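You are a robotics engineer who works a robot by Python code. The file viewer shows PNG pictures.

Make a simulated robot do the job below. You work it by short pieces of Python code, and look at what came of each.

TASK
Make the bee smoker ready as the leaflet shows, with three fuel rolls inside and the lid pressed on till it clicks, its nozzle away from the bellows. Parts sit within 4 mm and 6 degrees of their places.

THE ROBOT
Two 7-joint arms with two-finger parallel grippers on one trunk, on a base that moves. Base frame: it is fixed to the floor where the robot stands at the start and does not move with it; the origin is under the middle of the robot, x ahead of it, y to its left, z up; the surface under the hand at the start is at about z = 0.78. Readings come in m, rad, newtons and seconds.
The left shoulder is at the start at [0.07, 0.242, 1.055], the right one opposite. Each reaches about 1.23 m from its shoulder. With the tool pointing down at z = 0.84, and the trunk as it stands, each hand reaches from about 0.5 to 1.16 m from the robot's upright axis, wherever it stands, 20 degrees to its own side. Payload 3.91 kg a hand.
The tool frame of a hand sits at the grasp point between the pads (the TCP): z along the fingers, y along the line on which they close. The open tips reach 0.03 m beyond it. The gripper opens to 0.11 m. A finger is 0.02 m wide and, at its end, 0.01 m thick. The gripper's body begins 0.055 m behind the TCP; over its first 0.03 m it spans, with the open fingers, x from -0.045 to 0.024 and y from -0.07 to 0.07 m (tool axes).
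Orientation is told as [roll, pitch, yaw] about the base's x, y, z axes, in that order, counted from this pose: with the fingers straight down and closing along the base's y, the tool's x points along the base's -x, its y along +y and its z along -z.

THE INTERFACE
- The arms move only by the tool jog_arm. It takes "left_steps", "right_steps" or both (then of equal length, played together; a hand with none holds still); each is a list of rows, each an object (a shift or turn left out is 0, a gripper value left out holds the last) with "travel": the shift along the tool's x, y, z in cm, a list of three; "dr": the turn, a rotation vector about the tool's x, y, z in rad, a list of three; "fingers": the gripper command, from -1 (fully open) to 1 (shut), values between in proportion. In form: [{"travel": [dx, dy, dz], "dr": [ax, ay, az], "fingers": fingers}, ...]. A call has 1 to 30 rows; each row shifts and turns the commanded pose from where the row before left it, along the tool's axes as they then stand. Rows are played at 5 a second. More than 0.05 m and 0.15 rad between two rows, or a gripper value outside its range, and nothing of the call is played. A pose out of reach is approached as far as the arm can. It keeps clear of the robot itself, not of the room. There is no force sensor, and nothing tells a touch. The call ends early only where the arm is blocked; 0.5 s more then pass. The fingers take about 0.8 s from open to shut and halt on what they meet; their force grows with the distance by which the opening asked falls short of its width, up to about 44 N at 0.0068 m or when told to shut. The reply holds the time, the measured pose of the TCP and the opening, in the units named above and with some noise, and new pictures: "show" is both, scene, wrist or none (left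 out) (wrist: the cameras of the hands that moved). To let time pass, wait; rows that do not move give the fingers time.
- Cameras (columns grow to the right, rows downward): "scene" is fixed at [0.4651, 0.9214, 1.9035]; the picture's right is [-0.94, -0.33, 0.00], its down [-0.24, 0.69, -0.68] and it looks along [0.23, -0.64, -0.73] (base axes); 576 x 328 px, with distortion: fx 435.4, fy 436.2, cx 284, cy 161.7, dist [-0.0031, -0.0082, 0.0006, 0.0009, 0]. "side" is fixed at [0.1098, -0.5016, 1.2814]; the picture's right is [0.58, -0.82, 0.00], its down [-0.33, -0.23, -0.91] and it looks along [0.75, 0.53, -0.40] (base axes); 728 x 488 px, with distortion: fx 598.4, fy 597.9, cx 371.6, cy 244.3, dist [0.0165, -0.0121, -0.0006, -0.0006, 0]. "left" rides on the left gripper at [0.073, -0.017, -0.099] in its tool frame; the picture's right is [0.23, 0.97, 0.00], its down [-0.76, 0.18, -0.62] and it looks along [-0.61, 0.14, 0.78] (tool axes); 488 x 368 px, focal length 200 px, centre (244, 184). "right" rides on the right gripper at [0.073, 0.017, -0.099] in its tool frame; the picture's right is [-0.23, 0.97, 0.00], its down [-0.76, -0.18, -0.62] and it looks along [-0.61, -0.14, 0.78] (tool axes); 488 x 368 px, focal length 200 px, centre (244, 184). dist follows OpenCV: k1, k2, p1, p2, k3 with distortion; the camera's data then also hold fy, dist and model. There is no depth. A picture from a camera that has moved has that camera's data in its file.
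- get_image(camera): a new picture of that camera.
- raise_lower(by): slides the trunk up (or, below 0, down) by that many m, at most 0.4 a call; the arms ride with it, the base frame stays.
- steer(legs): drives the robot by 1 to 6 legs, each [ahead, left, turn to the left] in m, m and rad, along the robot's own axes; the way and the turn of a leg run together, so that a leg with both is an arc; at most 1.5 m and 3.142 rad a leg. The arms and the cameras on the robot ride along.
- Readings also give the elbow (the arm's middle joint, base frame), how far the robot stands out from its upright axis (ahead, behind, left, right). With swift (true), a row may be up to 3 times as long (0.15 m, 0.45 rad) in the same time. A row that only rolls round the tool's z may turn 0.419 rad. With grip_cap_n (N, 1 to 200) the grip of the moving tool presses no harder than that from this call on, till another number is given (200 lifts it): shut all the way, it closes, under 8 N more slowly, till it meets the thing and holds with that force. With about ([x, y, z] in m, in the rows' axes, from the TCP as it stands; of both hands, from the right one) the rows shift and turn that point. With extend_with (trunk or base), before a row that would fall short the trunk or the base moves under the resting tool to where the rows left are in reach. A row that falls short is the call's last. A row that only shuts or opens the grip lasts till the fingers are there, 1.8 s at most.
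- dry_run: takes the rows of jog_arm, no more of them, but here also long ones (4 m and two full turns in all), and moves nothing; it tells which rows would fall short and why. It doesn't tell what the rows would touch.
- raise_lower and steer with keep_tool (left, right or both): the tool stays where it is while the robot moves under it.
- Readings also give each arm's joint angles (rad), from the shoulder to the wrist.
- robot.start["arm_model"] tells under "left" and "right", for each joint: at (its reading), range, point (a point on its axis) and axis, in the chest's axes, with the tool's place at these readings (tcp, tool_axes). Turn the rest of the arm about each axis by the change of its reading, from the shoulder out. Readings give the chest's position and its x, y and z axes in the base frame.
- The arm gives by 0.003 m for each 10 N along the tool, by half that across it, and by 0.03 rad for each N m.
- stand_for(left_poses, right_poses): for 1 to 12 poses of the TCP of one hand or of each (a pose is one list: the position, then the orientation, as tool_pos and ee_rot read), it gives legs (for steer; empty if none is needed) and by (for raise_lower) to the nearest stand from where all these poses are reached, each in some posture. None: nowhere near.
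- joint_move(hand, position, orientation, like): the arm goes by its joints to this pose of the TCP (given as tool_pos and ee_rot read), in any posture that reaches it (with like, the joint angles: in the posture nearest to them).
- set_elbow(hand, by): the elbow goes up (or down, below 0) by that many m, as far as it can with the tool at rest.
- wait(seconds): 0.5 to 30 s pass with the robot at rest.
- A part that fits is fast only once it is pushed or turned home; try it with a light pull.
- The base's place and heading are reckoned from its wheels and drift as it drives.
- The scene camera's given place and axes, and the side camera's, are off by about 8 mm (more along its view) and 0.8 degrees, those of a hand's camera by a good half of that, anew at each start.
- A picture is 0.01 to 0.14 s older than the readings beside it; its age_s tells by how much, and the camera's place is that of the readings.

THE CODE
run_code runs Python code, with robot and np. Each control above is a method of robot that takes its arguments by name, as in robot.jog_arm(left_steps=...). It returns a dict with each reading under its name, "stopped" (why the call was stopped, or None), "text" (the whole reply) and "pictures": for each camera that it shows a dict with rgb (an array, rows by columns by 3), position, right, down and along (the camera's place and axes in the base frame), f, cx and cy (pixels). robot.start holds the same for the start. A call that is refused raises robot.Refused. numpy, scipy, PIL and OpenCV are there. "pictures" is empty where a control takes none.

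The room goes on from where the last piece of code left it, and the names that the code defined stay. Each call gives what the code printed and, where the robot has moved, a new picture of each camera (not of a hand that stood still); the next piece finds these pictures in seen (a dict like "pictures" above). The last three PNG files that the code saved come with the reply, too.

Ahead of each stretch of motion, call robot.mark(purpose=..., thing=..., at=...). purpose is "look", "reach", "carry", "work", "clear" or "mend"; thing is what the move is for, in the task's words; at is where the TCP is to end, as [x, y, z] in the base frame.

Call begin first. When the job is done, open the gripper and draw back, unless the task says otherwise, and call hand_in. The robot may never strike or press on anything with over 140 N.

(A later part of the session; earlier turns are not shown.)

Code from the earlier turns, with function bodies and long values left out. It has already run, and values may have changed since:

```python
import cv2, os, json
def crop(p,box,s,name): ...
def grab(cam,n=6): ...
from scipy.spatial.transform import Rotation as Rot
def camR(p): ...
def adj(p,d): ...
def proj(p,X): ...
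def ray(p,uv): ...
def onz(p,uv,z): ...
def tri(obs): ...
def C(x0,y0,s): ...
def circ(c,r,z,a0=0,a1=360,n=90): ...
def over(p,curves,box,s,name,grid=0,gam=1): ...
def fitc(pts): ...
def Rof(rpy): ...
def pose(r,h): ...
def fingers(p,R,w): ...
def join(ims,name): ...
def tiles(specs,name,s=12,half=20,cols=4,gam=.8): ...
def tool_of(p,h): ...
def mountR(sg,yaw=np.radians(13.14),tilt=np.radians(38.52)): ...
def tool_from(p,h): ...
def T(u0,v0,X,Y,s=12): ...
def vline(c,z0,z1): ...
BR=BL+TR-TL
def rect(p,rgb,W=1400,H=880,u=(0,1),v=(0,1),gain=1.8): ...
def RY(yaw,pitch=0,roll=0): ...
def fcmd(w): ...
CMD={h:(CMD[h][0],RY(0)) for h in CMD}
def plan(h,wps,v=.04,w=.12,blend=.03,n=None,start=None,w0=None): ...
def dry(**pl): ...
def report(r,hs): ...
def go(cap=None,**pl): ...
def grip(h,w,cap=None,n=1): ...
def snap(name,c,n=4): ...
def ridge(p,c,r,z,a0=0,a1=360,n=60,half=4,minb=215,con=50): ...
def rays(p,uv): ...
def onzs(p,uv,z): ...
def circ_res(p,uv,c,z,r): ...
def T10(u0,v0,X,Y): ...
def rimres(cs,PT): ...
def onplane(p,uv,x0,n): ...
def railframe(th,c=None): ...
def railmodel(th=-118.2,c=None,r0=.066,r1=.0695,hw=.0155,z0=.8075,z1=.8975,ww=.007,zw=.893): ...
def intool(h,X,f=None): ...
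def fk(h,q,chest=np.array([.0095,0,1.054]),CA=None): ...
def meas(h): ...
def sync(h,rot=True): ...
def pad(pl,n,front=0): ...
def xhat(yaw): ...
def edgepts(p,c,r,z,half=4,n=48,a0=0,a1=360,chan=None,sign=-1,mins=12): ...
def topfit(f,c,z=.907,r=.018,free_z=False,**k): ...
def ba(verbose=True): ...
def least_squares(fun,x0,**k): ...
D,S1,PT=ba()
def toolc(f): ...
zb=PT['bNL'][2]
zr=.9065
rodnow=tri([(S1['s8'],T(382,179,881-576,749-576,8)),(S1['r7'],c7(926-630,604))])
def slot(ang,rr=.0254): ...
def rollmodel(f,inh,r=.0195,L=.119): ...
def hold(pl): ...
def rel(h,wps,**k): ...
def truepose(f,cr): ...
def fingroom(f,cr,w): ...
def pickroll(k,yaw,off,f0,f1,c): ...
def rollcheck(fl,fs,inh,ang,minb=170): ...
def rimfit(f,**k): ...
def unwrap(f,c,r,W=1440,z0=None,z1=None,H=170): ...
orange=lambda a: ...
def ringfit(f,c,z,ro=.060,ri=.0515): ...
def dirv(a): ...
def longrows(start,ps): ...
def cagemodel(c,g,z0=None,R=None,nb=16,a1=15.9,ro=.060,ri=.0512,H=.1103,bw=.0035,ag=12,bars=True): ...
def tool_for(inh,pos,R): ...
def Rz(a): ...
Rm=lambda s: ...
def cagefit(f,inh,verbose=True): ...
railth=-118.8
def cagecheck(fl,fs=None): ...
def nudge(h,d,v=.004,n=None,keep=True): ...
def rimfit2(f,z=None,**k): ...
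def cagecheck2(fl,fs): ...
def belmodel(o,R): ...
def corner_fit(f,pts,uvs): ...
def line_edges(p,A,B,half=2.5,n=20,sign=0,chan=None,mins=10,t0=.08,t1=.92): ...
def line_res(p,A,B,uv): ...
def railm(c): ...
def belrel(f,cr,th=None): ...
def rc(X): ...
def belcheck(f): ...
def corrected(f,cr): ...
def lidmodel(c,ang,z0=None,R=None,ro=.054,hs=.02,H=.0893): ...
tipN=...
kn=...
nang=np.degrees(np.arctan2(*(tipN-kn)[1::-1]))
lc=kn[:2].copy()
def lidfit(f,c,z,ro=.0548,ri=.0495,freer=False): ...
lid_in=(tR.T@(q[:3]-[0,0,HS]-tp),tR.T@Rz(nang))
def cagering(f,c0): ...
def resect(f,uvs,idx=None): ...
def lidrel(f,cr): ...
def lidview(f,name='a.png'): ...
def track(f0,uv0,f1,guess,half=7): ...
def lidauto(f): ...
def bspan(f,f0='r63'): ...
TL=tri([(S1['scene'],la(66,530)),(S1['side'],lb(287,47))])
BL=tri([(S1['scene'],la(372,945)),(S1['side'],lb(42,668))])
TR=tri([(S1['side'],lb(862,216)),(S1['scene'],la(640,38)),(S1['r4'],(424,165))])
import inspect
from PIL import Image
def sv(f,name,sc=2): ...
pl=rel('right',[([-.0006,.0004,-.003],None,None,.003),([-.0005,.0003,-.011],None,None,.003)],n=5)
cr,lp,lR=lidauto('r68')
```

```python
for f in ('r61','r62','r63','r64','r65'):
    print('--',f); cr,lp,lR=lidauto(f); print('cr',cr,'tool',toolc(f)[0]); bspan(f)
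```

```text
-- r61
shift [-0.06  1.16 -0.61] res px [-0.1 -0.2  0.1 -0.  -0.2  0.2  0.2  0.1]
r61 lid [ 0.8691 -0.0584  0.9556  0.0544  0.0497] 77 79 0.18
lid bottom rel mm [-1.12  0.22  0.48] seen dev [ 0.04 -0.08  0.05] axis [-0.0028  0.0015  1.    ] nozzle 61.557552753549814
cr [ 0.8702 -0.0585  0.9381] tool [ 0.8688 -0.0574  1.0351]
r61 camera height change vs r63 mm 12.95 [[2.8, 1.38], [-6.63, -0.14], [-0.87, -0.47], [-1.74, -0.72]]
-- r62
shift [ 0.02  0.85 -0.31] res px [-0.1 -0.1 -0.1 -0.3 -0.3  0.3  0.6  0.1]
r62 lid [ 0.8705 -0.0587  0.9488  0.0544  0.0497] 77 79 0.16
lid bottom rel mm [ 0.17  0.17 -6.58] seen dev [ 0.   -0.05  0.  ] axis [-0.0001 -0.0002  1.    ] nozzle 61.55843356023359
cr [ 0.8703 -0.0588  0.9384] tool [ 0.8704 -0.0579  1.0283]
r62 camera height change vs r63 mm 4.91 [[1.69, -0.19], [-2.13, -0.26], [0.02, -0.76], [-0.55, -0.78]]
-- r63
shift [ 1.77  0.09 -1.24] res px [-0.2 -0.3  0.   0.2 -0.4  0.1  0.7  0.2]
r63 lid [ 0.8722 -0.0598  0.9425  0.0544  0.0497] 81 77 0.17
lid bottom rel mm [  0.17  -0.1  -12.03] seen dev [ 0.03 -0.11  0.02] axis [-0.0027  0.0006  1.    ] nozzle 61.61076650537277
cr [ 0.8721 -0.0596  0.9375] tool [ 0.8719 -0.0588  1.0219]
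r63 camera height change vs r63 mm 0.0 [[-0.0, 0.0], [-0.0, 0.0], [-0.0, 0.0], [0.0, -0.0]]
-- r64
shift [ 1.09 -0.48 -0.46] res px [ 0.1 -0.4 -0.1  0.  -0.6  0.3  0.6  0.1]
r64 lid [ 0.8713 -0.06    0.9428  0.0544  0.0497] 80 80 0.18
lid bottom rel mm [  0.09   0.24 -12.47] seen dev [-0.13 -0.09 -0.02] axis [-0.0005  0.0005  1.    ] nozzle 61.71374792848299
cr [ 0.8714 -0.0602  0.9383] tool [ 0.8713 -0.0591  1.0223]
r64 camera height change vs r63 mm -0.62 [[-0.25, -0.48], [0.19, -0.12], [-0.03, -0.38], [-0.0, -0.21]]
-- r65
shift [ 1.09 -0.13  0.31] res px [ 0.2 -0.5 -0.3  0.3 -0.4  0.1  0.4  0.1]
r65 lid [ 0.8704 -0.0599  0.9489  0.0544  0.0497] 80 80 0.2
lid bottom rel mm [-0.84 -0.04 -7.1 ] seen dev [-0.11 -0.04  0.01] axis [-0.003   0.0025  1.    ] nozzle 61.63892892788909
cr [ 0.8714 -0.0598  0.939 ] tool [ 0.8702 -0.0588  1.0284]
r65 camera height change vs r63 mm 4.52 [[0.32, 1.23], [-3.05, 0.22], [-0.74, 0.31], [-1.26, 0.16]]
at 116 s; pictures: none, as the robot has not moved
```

```python
robot.mark(purpose='work',thing='lid',at=[.8707,-.0588,1.021])
dz=1.0045-CMD['right'][0][2]
pl=rel('right',[([-.0003,0,dz],None,None,.003)],n=9)
pl['rows']+= [dict(travel=[0,0,0],dr=[0,0,0],fingers=1.)]*2
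r=go(right=hold(pl))
cr,lp,lR=lidauto('r69'); print(cr); bspan('r69')
```

```text
t 118.4 stopped None chest [0.0079, 0.0026, 1.055]
right pos [ 0.8717 -0.0586  1.0215] err mm [ 1.  0. 17.] rot err deg [ 0.13 -0.1  -0.  ] w 0.0366 q [1.967, 0.443, -1.873, 1.447, -1.208, 1.491, 2.669] elbow [0.5401, -0.4433, 1.2399]
r69 tool from cam [ 0.8699 -0.0582  1.0201] err mm [-0.8  0.5 15.6] [ 0.08 -0.09 -0.03]
shift [-0.69  0.54 -1.04] res px [-0.1 -0.1 -0.  -0.5 -0.6  0.4  0.9  0.4]
r69 lid [ 0.8698 -0.0591  0.9419  0.0544  0.0497] 78 81 0.14
lid bottom rel mm [  0.48   0.32 -14.03] seen dev [-0.3  -0.27  1.3 ] axis [-0.0015 -0.0014  1.    ] nozzle 61.36881645530275
[ 0.8696 -0.0592  0.9377]
r69 camera height change vs r63 mm -2.75 [[-1.26, -0.83], [0.92, -0.48], [-0.08, -0.75], [-0.3, -0.92]]
at 118 s; pictures: scene, right, side
```

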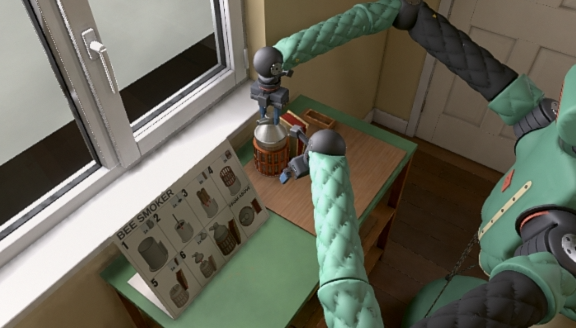

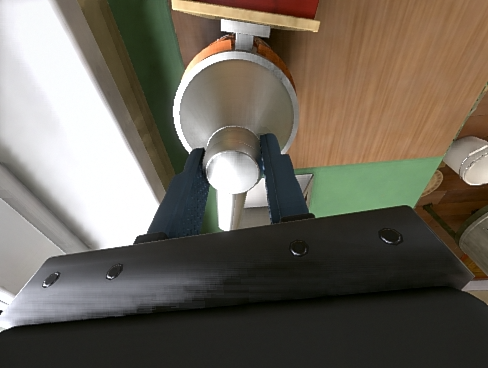

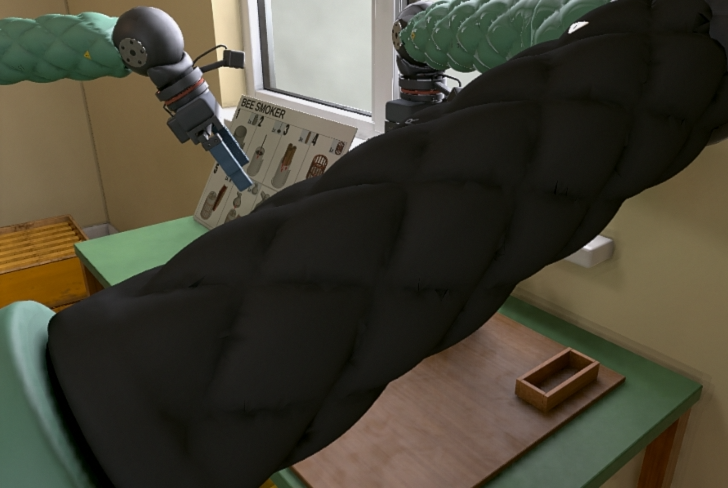

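```python
robot.mark(purpose='work',thing='lid',at=[.8707,-.0588,1.0252])
dz=1.0252-CMD['right'][0][2]
pl=rel('right',[([0,0,dz],None,None,.004)],n=7)
r=go(right=hold(pl))
cr,lp,lR=lidauto('r70'); print(cr); bspan('r70')
```

```text
t 120.4 stopped None chest [0.0104, 0.0025, 1.0542]
right pos [ 0.8711 -0.058   1.0247] err mm [ 0.4  0.6 -0.5] rot err deg [-0.1  -0.12  0.23] w 0.0366 q [1.976, 0.445, -1.869, 1.457, -1.208, 1.496, 2.674] elbow [0.5364, -0.4422, 1.2433]
r70 tool from cam [ 0.8698 -0.0568  1.0256] err mm [-0.9  1.8  0.4] [-0.04 -0.05  0.21]
shift [ 0.54  1.16 -0.4 ] res px [ 0.2 -0.7 -0.1  0.5 -0.7  0.1  0.5  0.3]
r70 lid [ 0.8697 -0.058   0.9474  0.0544  0.0497] 80 82 0.16
lid bottom rel mm [-0.86  0.81 -9.22] seen dev [-0.24 -0.27  1.31] axis [-0.0009  0.0006  1.    ] nozzle 61.60727680936131
[ 0.8708 -0.0585  0.9383]
r70 camera height change vs r63 mm 1.71 [[-1.25, -0.25], [-2.44, -1.27], [-1.06, -0.62], [-1.49, -0.94]]
at 120 s; pictures: scene, right, side
```

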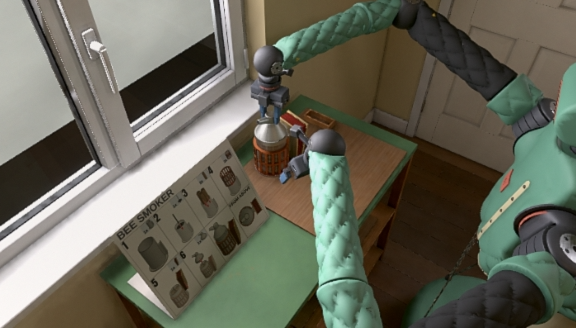

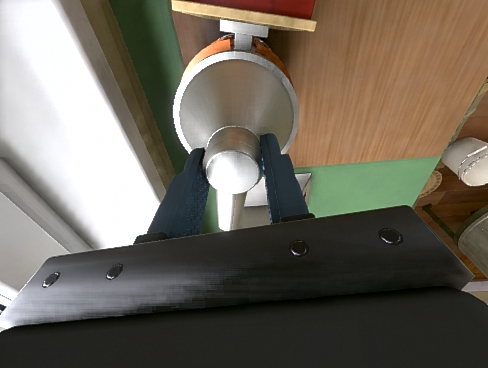

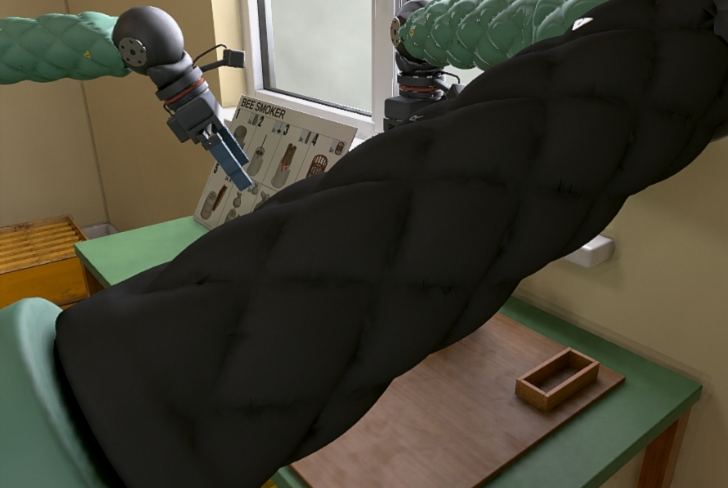

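```python
snap('l70','left',8)
def cr_(f,box,s,gam=1.):
    a=np.clip(S1[f]['rgb'],0,255).astype(np.uint8); a=(255*(a/255.)**gam).astype(np.uint8)
    im=Image.fromarray(a).crop(box); return im.resize((int(im.width*s),int(im.height*s)),Image.LANCZOS)
def stack(ims,name,horiz=False):
    if horiz:
        o=Image.new('RGB',(sum(i.width for i in ims),max(i.height for i in ims))); x=0
        for i in ims: o.paste(i,(x,0)); x+=i.width
    else:
        o=Image.new('RGB',(max(i.width for i in ims),sum(i.height for i in ims))); y=0
        for i in ims: o.paste(i,(0,y)); y+=i.height
    o.save(name)
stack([cr_(f,(235,0,385,50),8,.7) for f in ('n_left','l70')],'a.png')
stack([cr_(f,(165,0,325,70),7,.8) for f in ('r69','r70')],'b.png')
def shift(f0,f1,box):
    g=lambda f:cv2.cvtColor(np.clip(S1[f]['rgb'],0,255).astype(np.uint8),cv2.COLOR_RGB2GRAY).astype(np.float32)
    a,b=g(f0),g(f1); x0,y0,x1,y1=box; W=np.array([[1,0,x0],[0,1,y0]],np.float32)
    cc_,W=cv2.findTransformECC(a[y0:y1,x0:x1],b,W,cv2.MOTION_TRANSLATION,(3,100,1e-6),None,1); return np.round(W[:,2]-[x0,y0],2),round(cc_,3)
print('can foot',shift('n_left','l70',(245,3,315,42)),'bellows',shift('n_left','l70',(322,3,375,36)),'leaflet',shift('n_left','l70',(60,20,190,110)))
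```

```text
l70 tool from cam [0.6906 0.1515 1.0397] err mm [ 0.6  1.5 -0.3] [-0.04  0.55 -0.04]
can foot (array([-0.4 ,  0.28]), 0.878) bellows (array([-0.41, -0.1 ]), 0.957) leaflet (array([ 0.04, -0.01]), 0.999)
at 120 s; pictures: a.png, b.png
```

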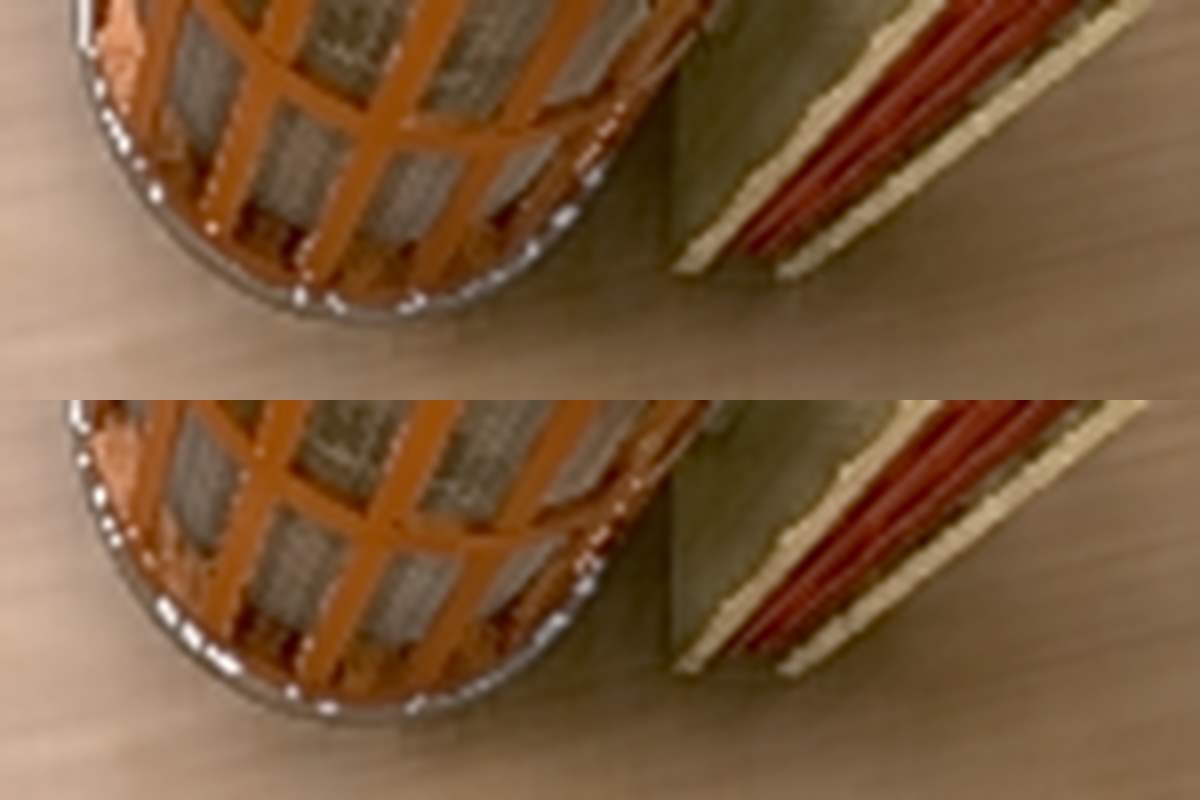

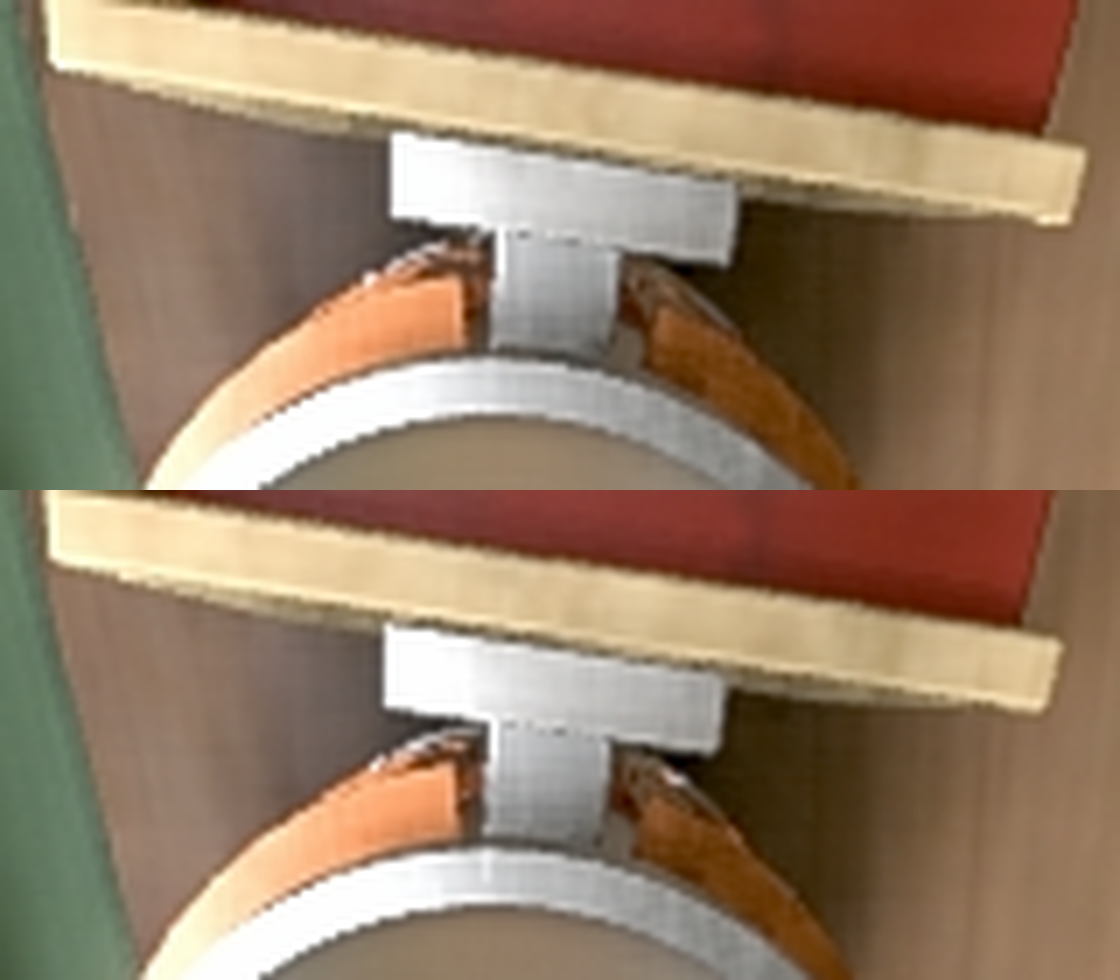

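```python
print(TL,TR,BL,BR)
cen=(TL+TR+BL+BR)/4
best=[]
for f,p in S1.items():
    try:
        G=np.array([TL+a*(TR-TL)+b*(BL-TL) for a in np.linspace(0,1,9) for b in np.linspace(0,1,6)])
        uv=proj(p,G); Hh,Ww=p['rgb'].shape[:2]
        front=((G-np.array(p['position']))@np.array(p['along']))>0.02
        ins=front&(uv[:,0]>0)&(uv[:,0]<Ww)&(uv[:,1]>0)&(uv[:,1]<(Hh if f[0] in 'sc' or f.startswith('n_s') else 200))
        d=np.linalg.norm(cen-np.array(p['position']))
        best.append((f,round(ins.mean(),2),round(1000*d/p['f'],2)))
    except Exception as e: print(f,e)
print([b for b in best if b[1]>.2 and b[0][0] in 'lr'])
print([b for b in best if b[0] in('side','scene')])
rect(S1['l70'],np.clip(S1['l70']['rgb'],0,255).astype(np.uint8)).save('a.png')
rect(S1['side'],np.clip(S1['side']['rgb'],0,255).astype(np.uint8)).save('b.png')
rect(S1['left'],np.clip(S1['left']['rgb'],0,255).astype(np.uint8)).save('c.png')
```

```text
[1.0503 0.5091 1.0464] [0.938  0.1075 1.0449] [0.9137 0.5538 0.7849] [0.7969 0.1505 0.7835]
[('r4', np.float64(0.26), np.float64(2.41)), ('l11', np.float64(0.28), np.float64(2.65)), ('l27', np.float64(0.44), np.float64(2.47)), ('l28', np.float64(0.31), np.float64(2.3)), ('l29', np.float64(0.22), np.float64(2.15)), ('l46', np.float64(0.31), np.float64(1.84)), ('l66', np.float64(0.31), np.float64(1.84)), ('l70', np.float64(0.31), np.float64(1.84))]
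[('scene', np.float64(1.0), np.float64(2.86)), ('side', np.float64(1.0), np.float64(2.05))]
at 120 s; pictures: a.png, b.png, c.png
```

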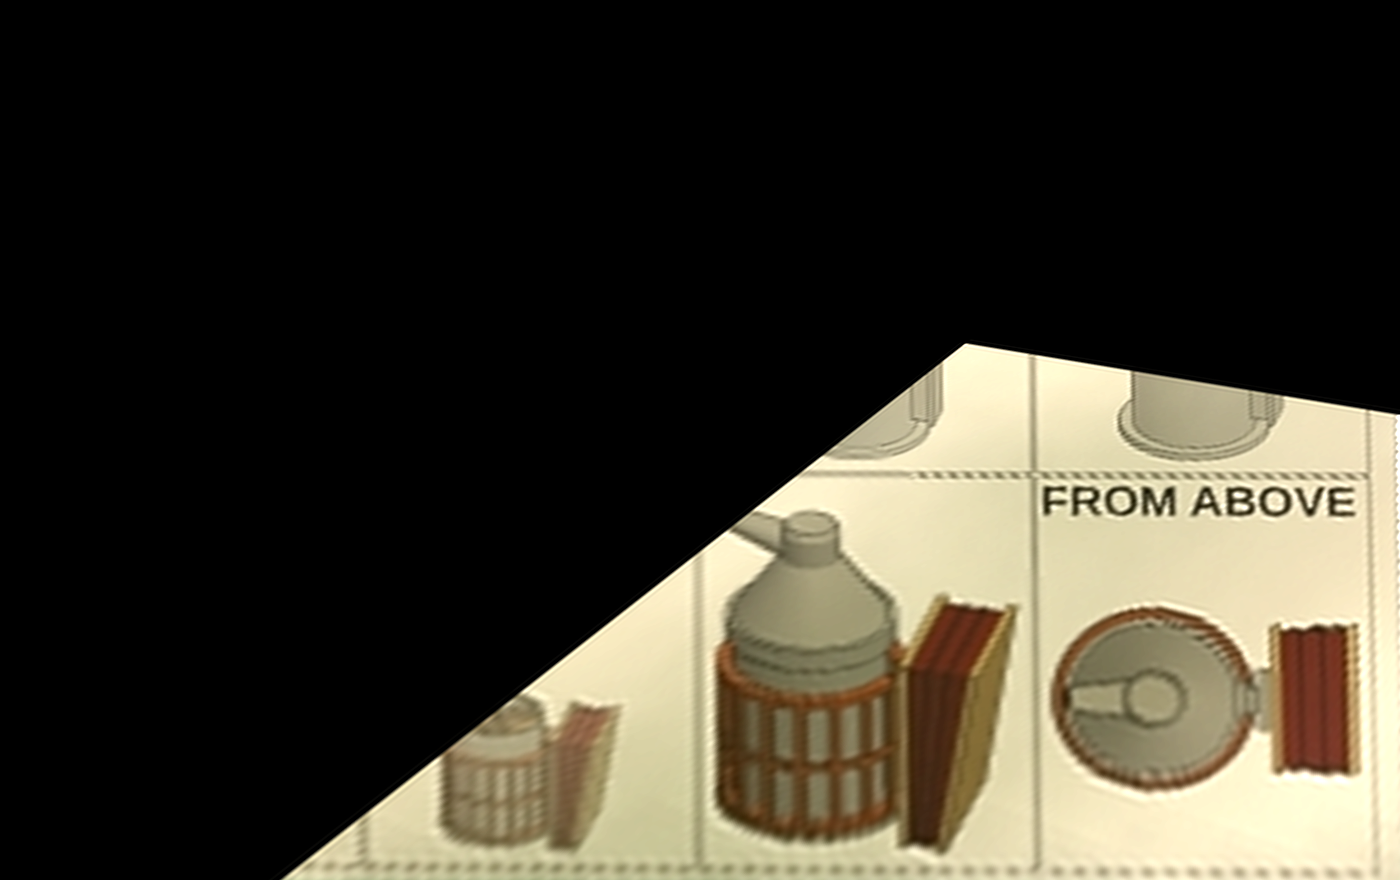

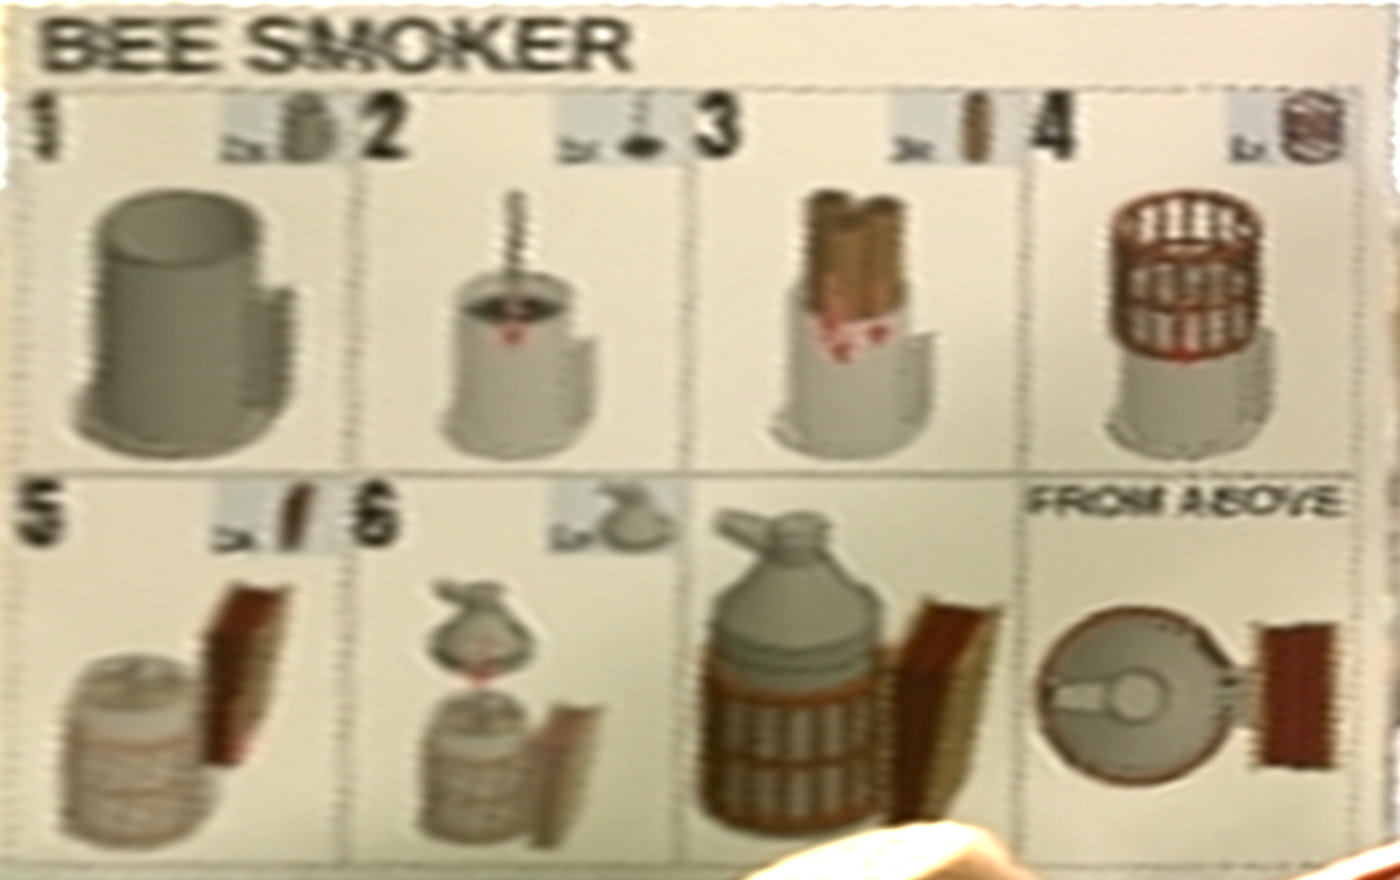

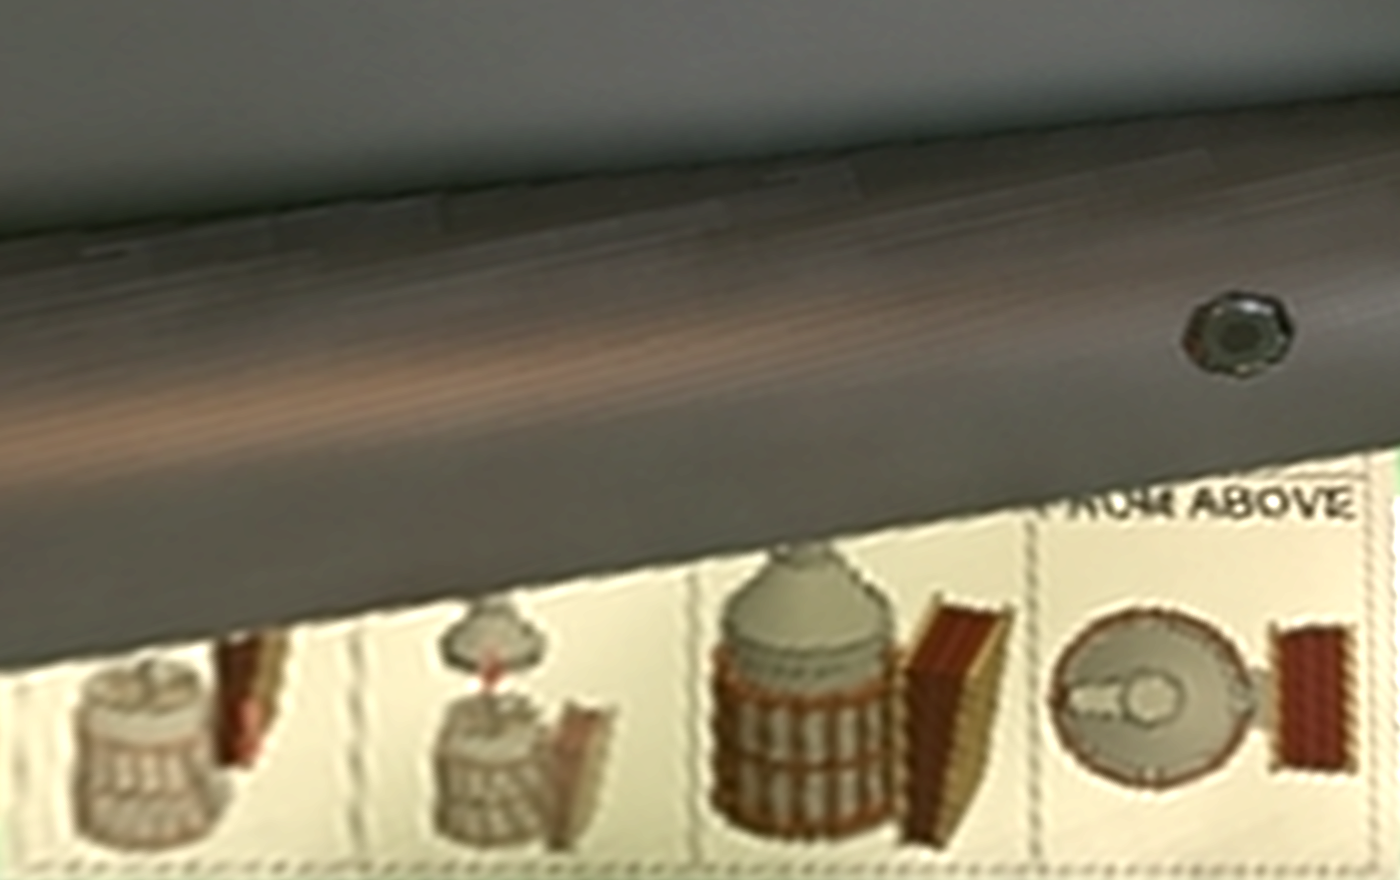

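```python
print(lc,nang)
def around(f,X,hw,hh,s,gam=.8):
    uv=proj(S1[f],np.array([X]))[0]; b=(int(uv[0]-hw),int(uv[1]-hh),int(uv[0]+hw),int(uv[1]+hh)); return cr_(f,b,s,gam)
X=[lc[0],lc[1],zb+.035]
stack([around('side',X,70,60,6),around('s46',X,70,60,6)],'a.png',True)
stack([cr_(f,(190,35,290,75),12,.8) for f in ('r56','r58')],'b.png')
rect(S1['l70'],np.clip(S1['l70']['rgb'],0,255).astype(np.uint8),W=1400,H=900,u=(.49,1),v=(.54,1),gain=1.6).save('c.png')
```

```text
[ 0.5619 -0.197 ] -124.42942466739012
at 120 s; pictures: a.png, b.png, c.png
```

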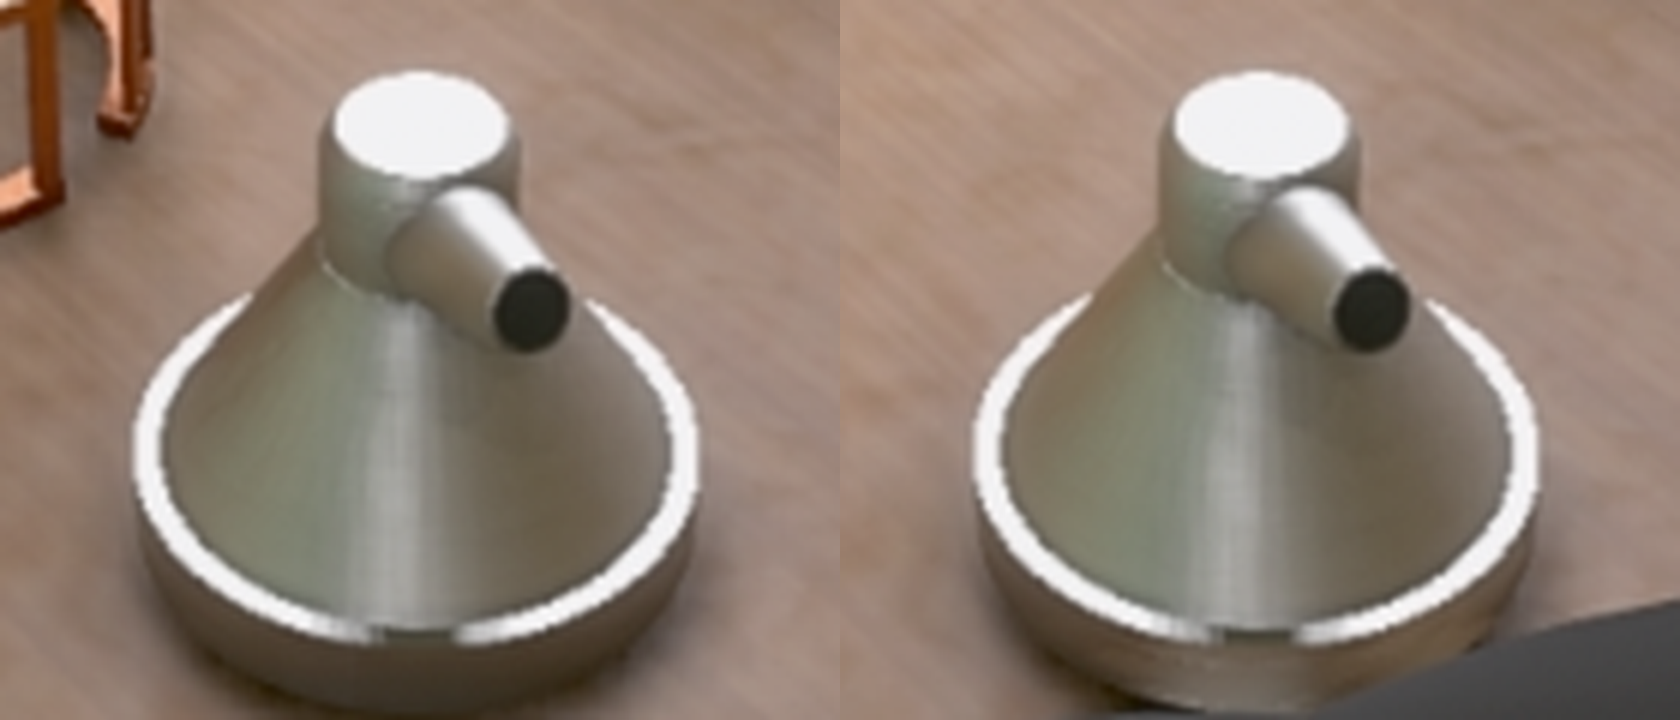

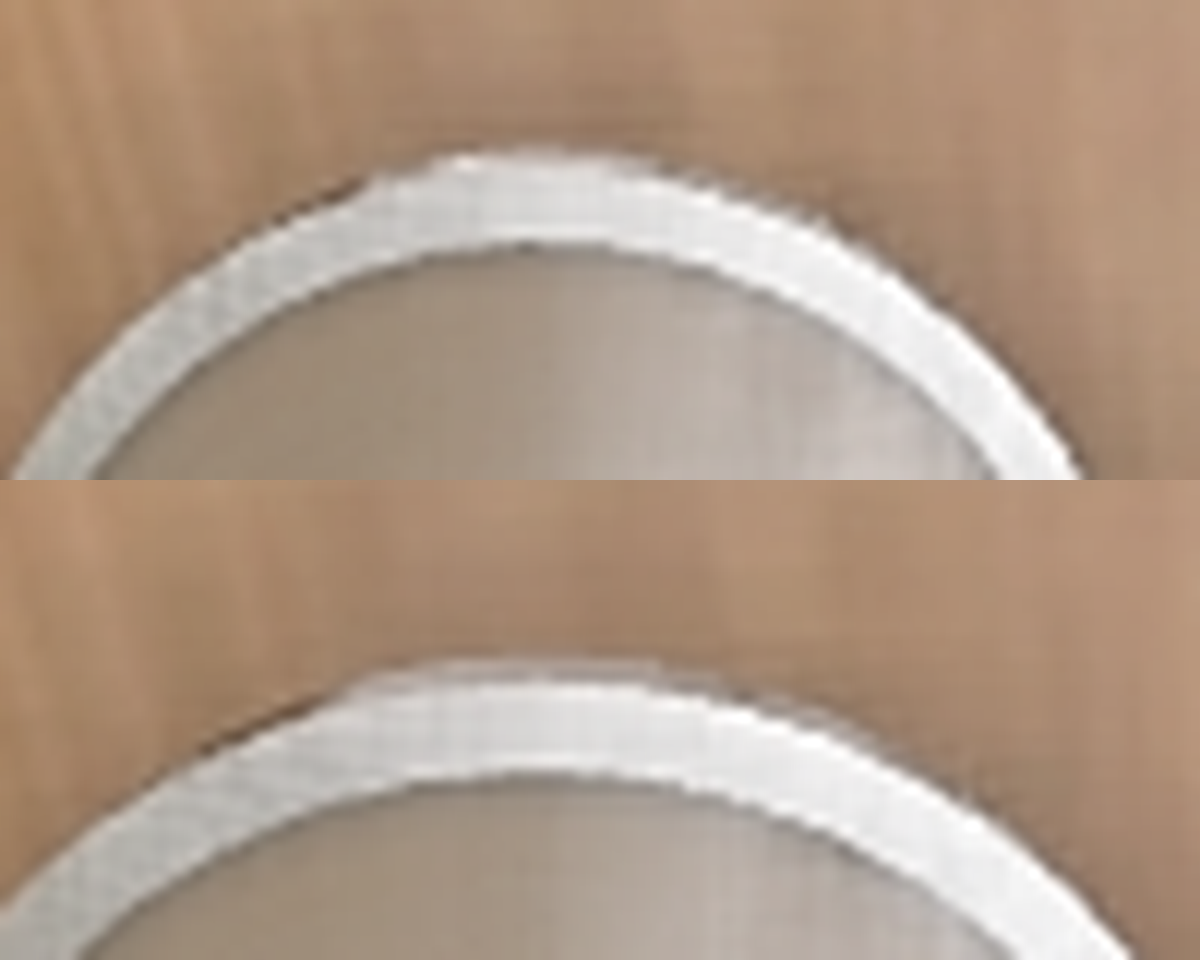

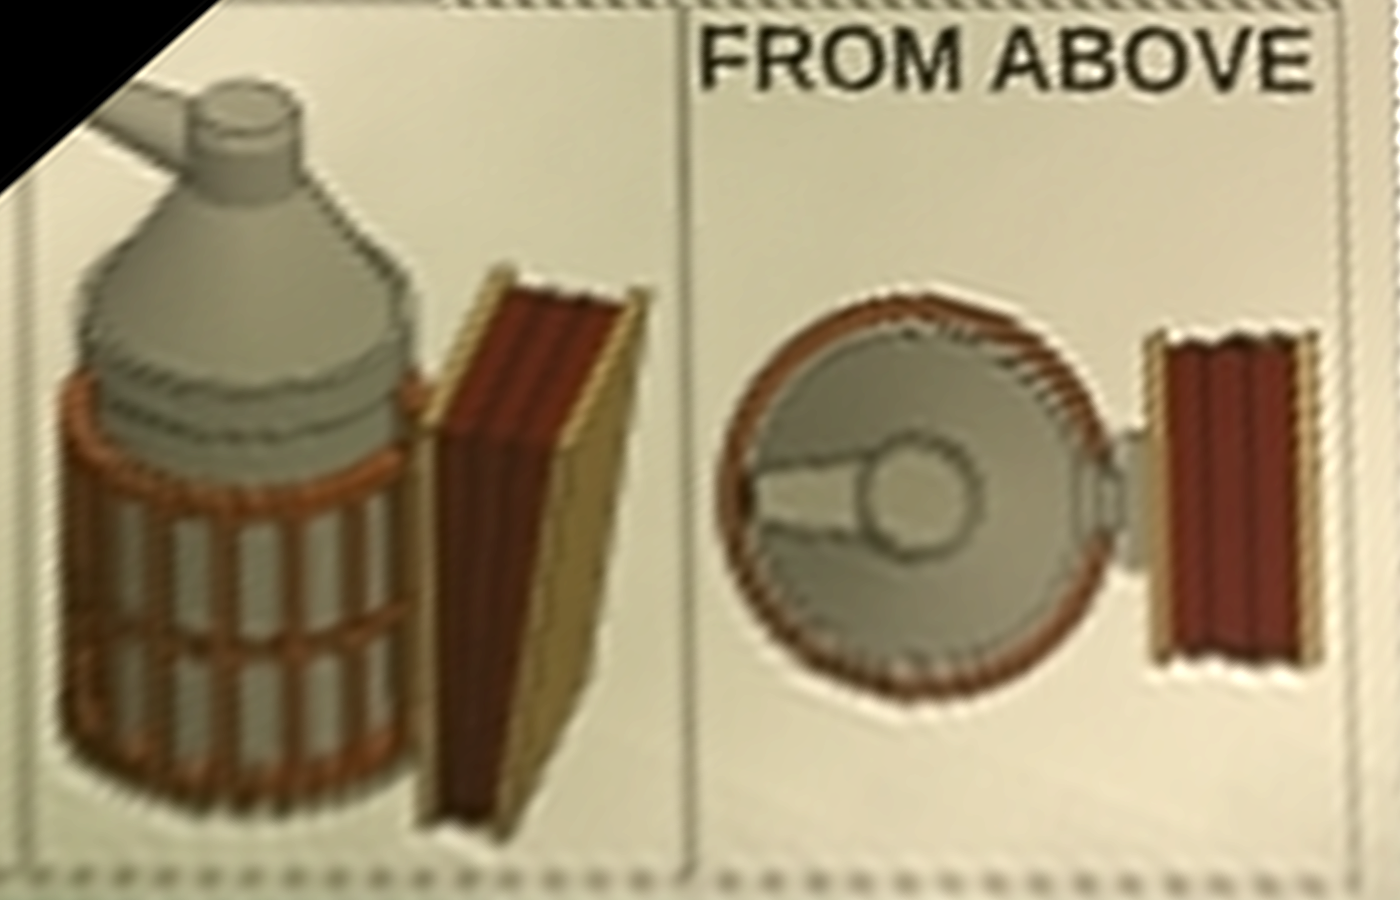

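```python
cr,lp,lR=lidauto('r70'); lp2=lp+[0,0,.0013]
ang=np.degrees(np.arctan2(lR[1,0],lR[0,0]))
def noz(a): d=dirv(a); return np.array([lp2+[0,0,.075],lp2+.056*d+[0,0,.087]])
L=lidmodel(lp2,ang,z0=lp2[2],hs=.017)+[noz(ang-6)[1:],noz(ang+6)[1:]]+railmodel(railth)
over(S1['r70'],L,(150,0,330,245),5,'a.png',gam=.8)
snap('c70','scene',8)
uv=proj(S1['c70'],np.array([lp2]))[0]; x0,y0=int(uv[0]-35),int(uv[1]-35)
over(S1['c70'],L[:5],(x0,y0,x0+80,y0+80),12,'b.png',gam=.8)
print('tipN',tipN,'kn',kn,'zr',zr)
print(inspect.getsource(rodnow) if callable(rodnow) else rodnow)
print(T if not callable(T) else '')
```

```text
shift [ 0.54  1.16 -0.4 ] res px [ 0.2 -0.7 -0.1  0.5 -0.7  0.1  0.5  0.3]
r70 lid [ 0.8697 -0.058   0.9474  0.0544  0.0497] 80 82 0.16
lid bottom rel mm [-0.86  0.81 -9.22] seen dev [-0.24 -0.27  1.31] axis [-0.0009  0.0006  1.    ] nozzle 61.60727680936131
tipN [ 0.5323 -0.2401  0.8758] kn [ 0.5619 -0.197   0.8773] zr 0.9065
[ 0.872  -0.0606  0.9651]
at 120 s; pictures: a.png, b.png
```

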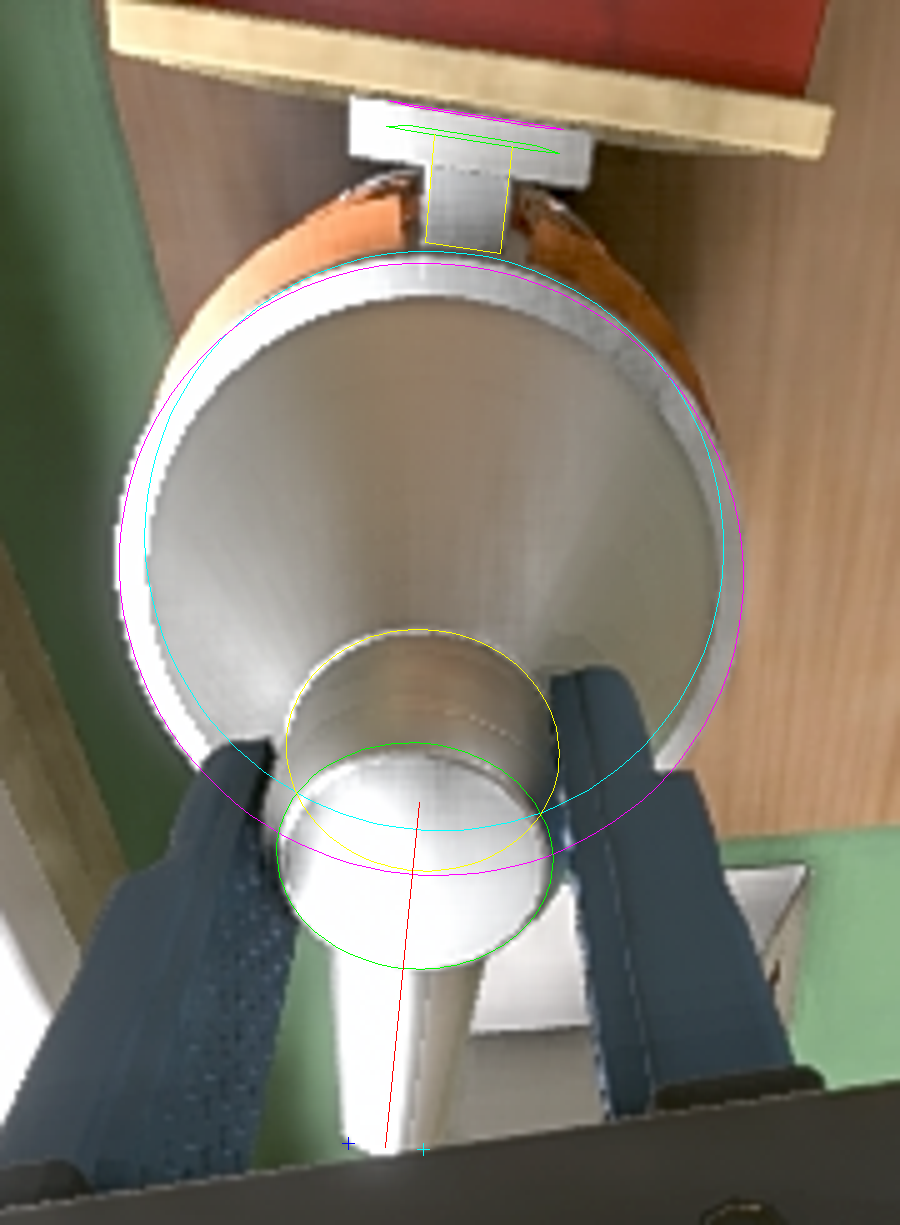

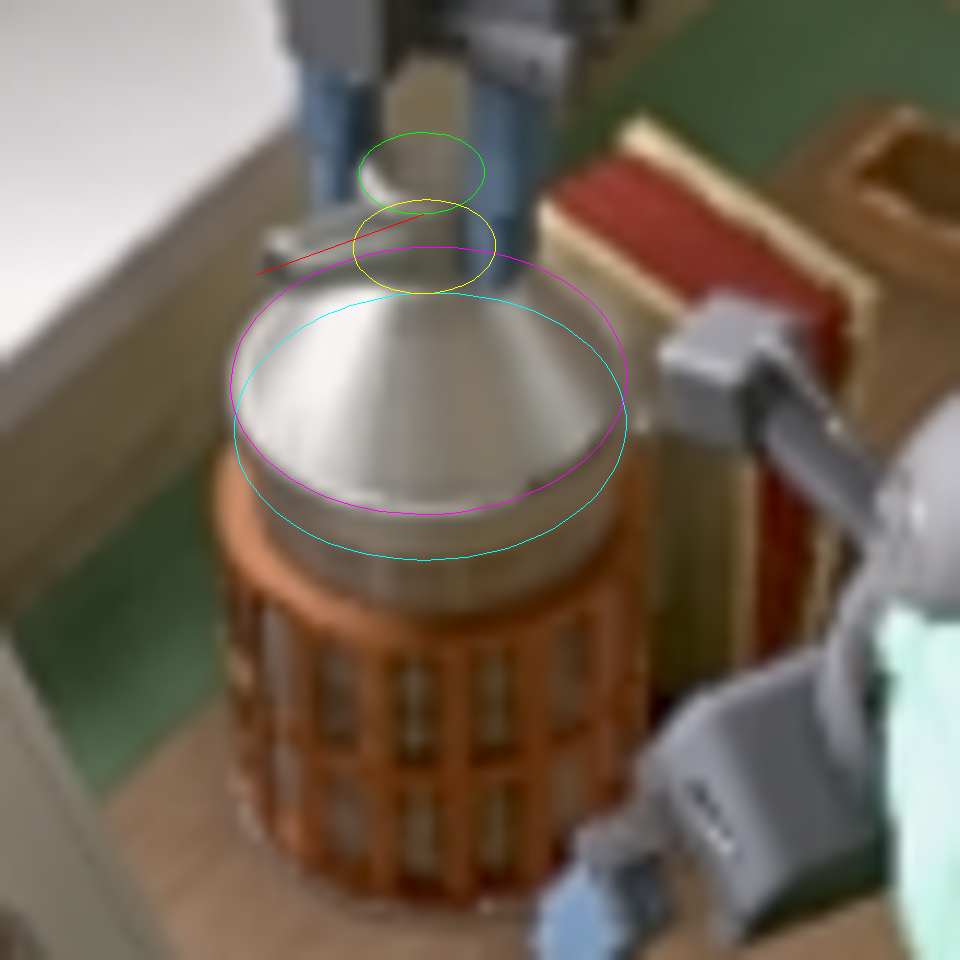

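```python
for f in ('r58','r59','r70'):
    tp,tR=toolc(f); lp_,lR_=tp+tR@lid_in[0],tR@lid_in[1]
    if f=='r70': lp_=lp_+[0,0,.0013]
    a0=np.degrees(np.arctan2(lR_[1,0],lR_[0,0]))
    L=[np.array([lp_+lR_@[0,0,.072],lp_+lR_@(np.r_[.0523*np.cos(np.radians(a)),.0523*np.sin(np.radians(a)),.088])]) for a in (-6,0,6)]
    L.append(np.array([lp_+lR_@[.0165*np.cos(t),.0165*np.sin(t),.0893] for t in np.linspace(0,2*np.pi,40)]))
    over(S1[f],L,(200,140,265,240),8,f'{f}.png',gam=.9)
stack([Image.open(f'{f}.png') for f in ('r58','r59','r70')],'a.png',True)
os.remove('r58.png');os.remove('r59.png');os.remove('r70.png')
```

```text
at 120 s; pictures: a.png
```

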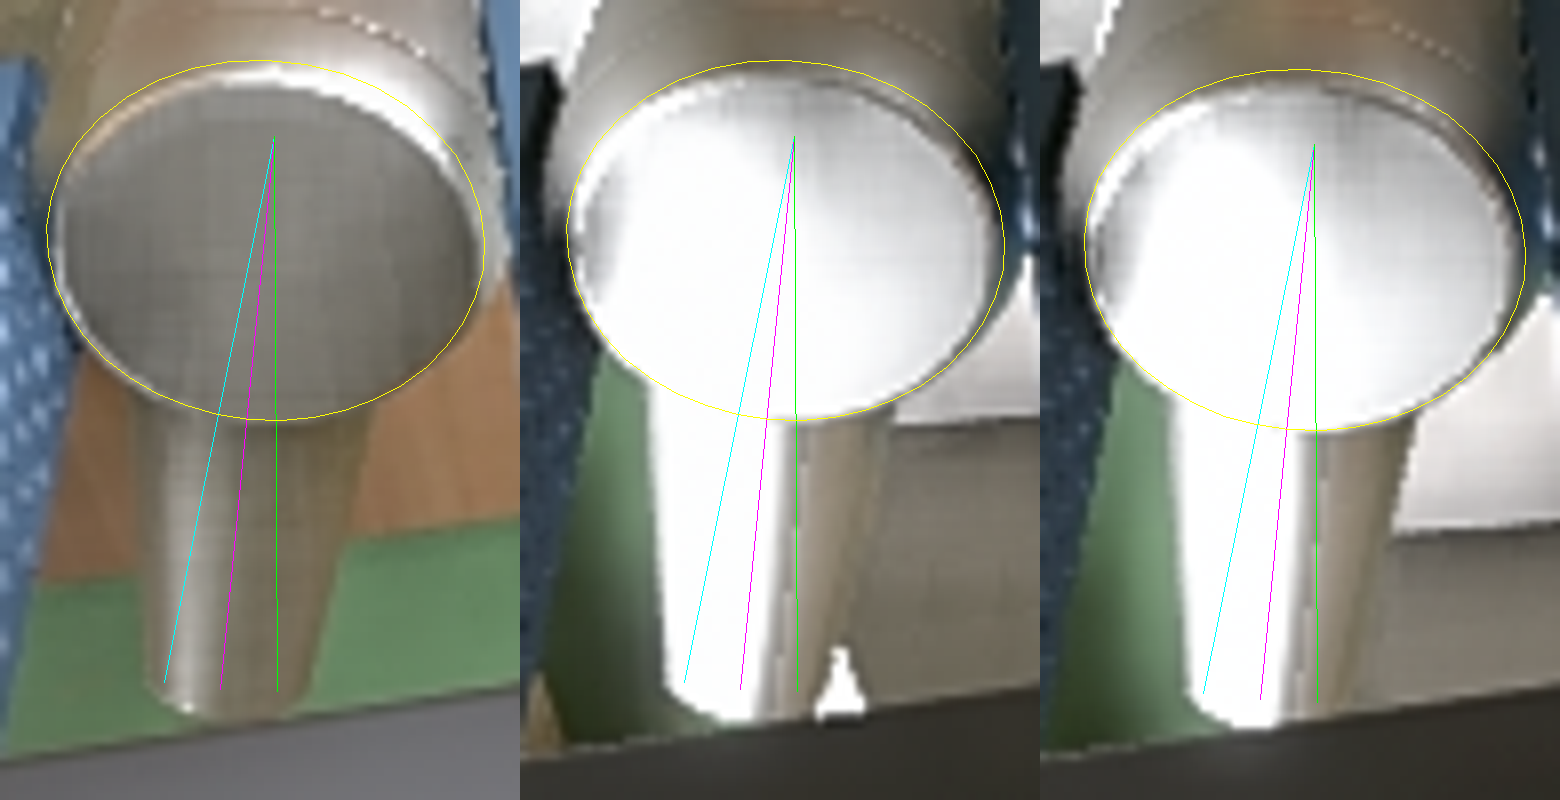

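```python
robot.mark(purpose='mend',thing='lid',at=(CMD['right'][0]+[0,0,.038]).tolist())
Rn=Rot.from_euler('z',-.8,degrees=True).as_matrix()@CMD['right'][1]
pl=rel('right',[([0.0004,-.0003,.010],None,None,.005),([0.0004,-.0003,.038],Rn,None,.012)],blend=.003)
print(len(pl['rows']))
r=go(right=hold(pl))
lid_in=(lid_in[0]+np.array([0,0,-.0013]),lid_in[1])
cr,lp,lR=lidauto('r71'); print(cr)
c=lidview('r71b')
```

```text
6
t 122.1 stopped None chest [0.0107, 0.0025, 1.0541]
right pos [ 0.8704 -0.0571  1.0616] err mm [-0.7  1.8 -1.6] rot err deg [-0.32 -0.02 -0.  ] w 0.0366 q [2.007, 0.438, -1.852, 1.431, -1.182, 1.541, 2.679] elbow [0.5328, -0.4387, 1.2617]
r71 tool from cam [ 0.8709 -0.0574  1.0612] err mm [-0.2  1.6 -2. ] [-0.24  0.   -0.1 ]
shift [ 1.54  0.38 -0.29] res px [-0.1 -0.   0.2  0.8  0.  -0.4 -0.1 -0.5]
r71 lid [ 0.8707 -0.0588  0.9831  0.0544  0.0497] 81 79 0.17
lid bottom rel mm [-0.91  0.73 27.6 ] seen dev [-0.2  -0.28  0.06] axis [0.     0.0042 1.    ] nozzle 60.50444863240706
[ 0.8718 -0.0593  0.9384]
r71b tool from cam [ 0.8709 -0.0574  1.0612] err mm [-0.2  1.6 -2. ] [-0.24  0.   -0.1 ]
crop origin 176 2 scale 9
[[  79.   90.]
 [1145.  237.]
 [ 498.  308.]
 [ 720.  337.]
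 [ 535.  401.]
 [ 661.  418.]]
at 122 s; pictures: scene, right, side, a.png
```

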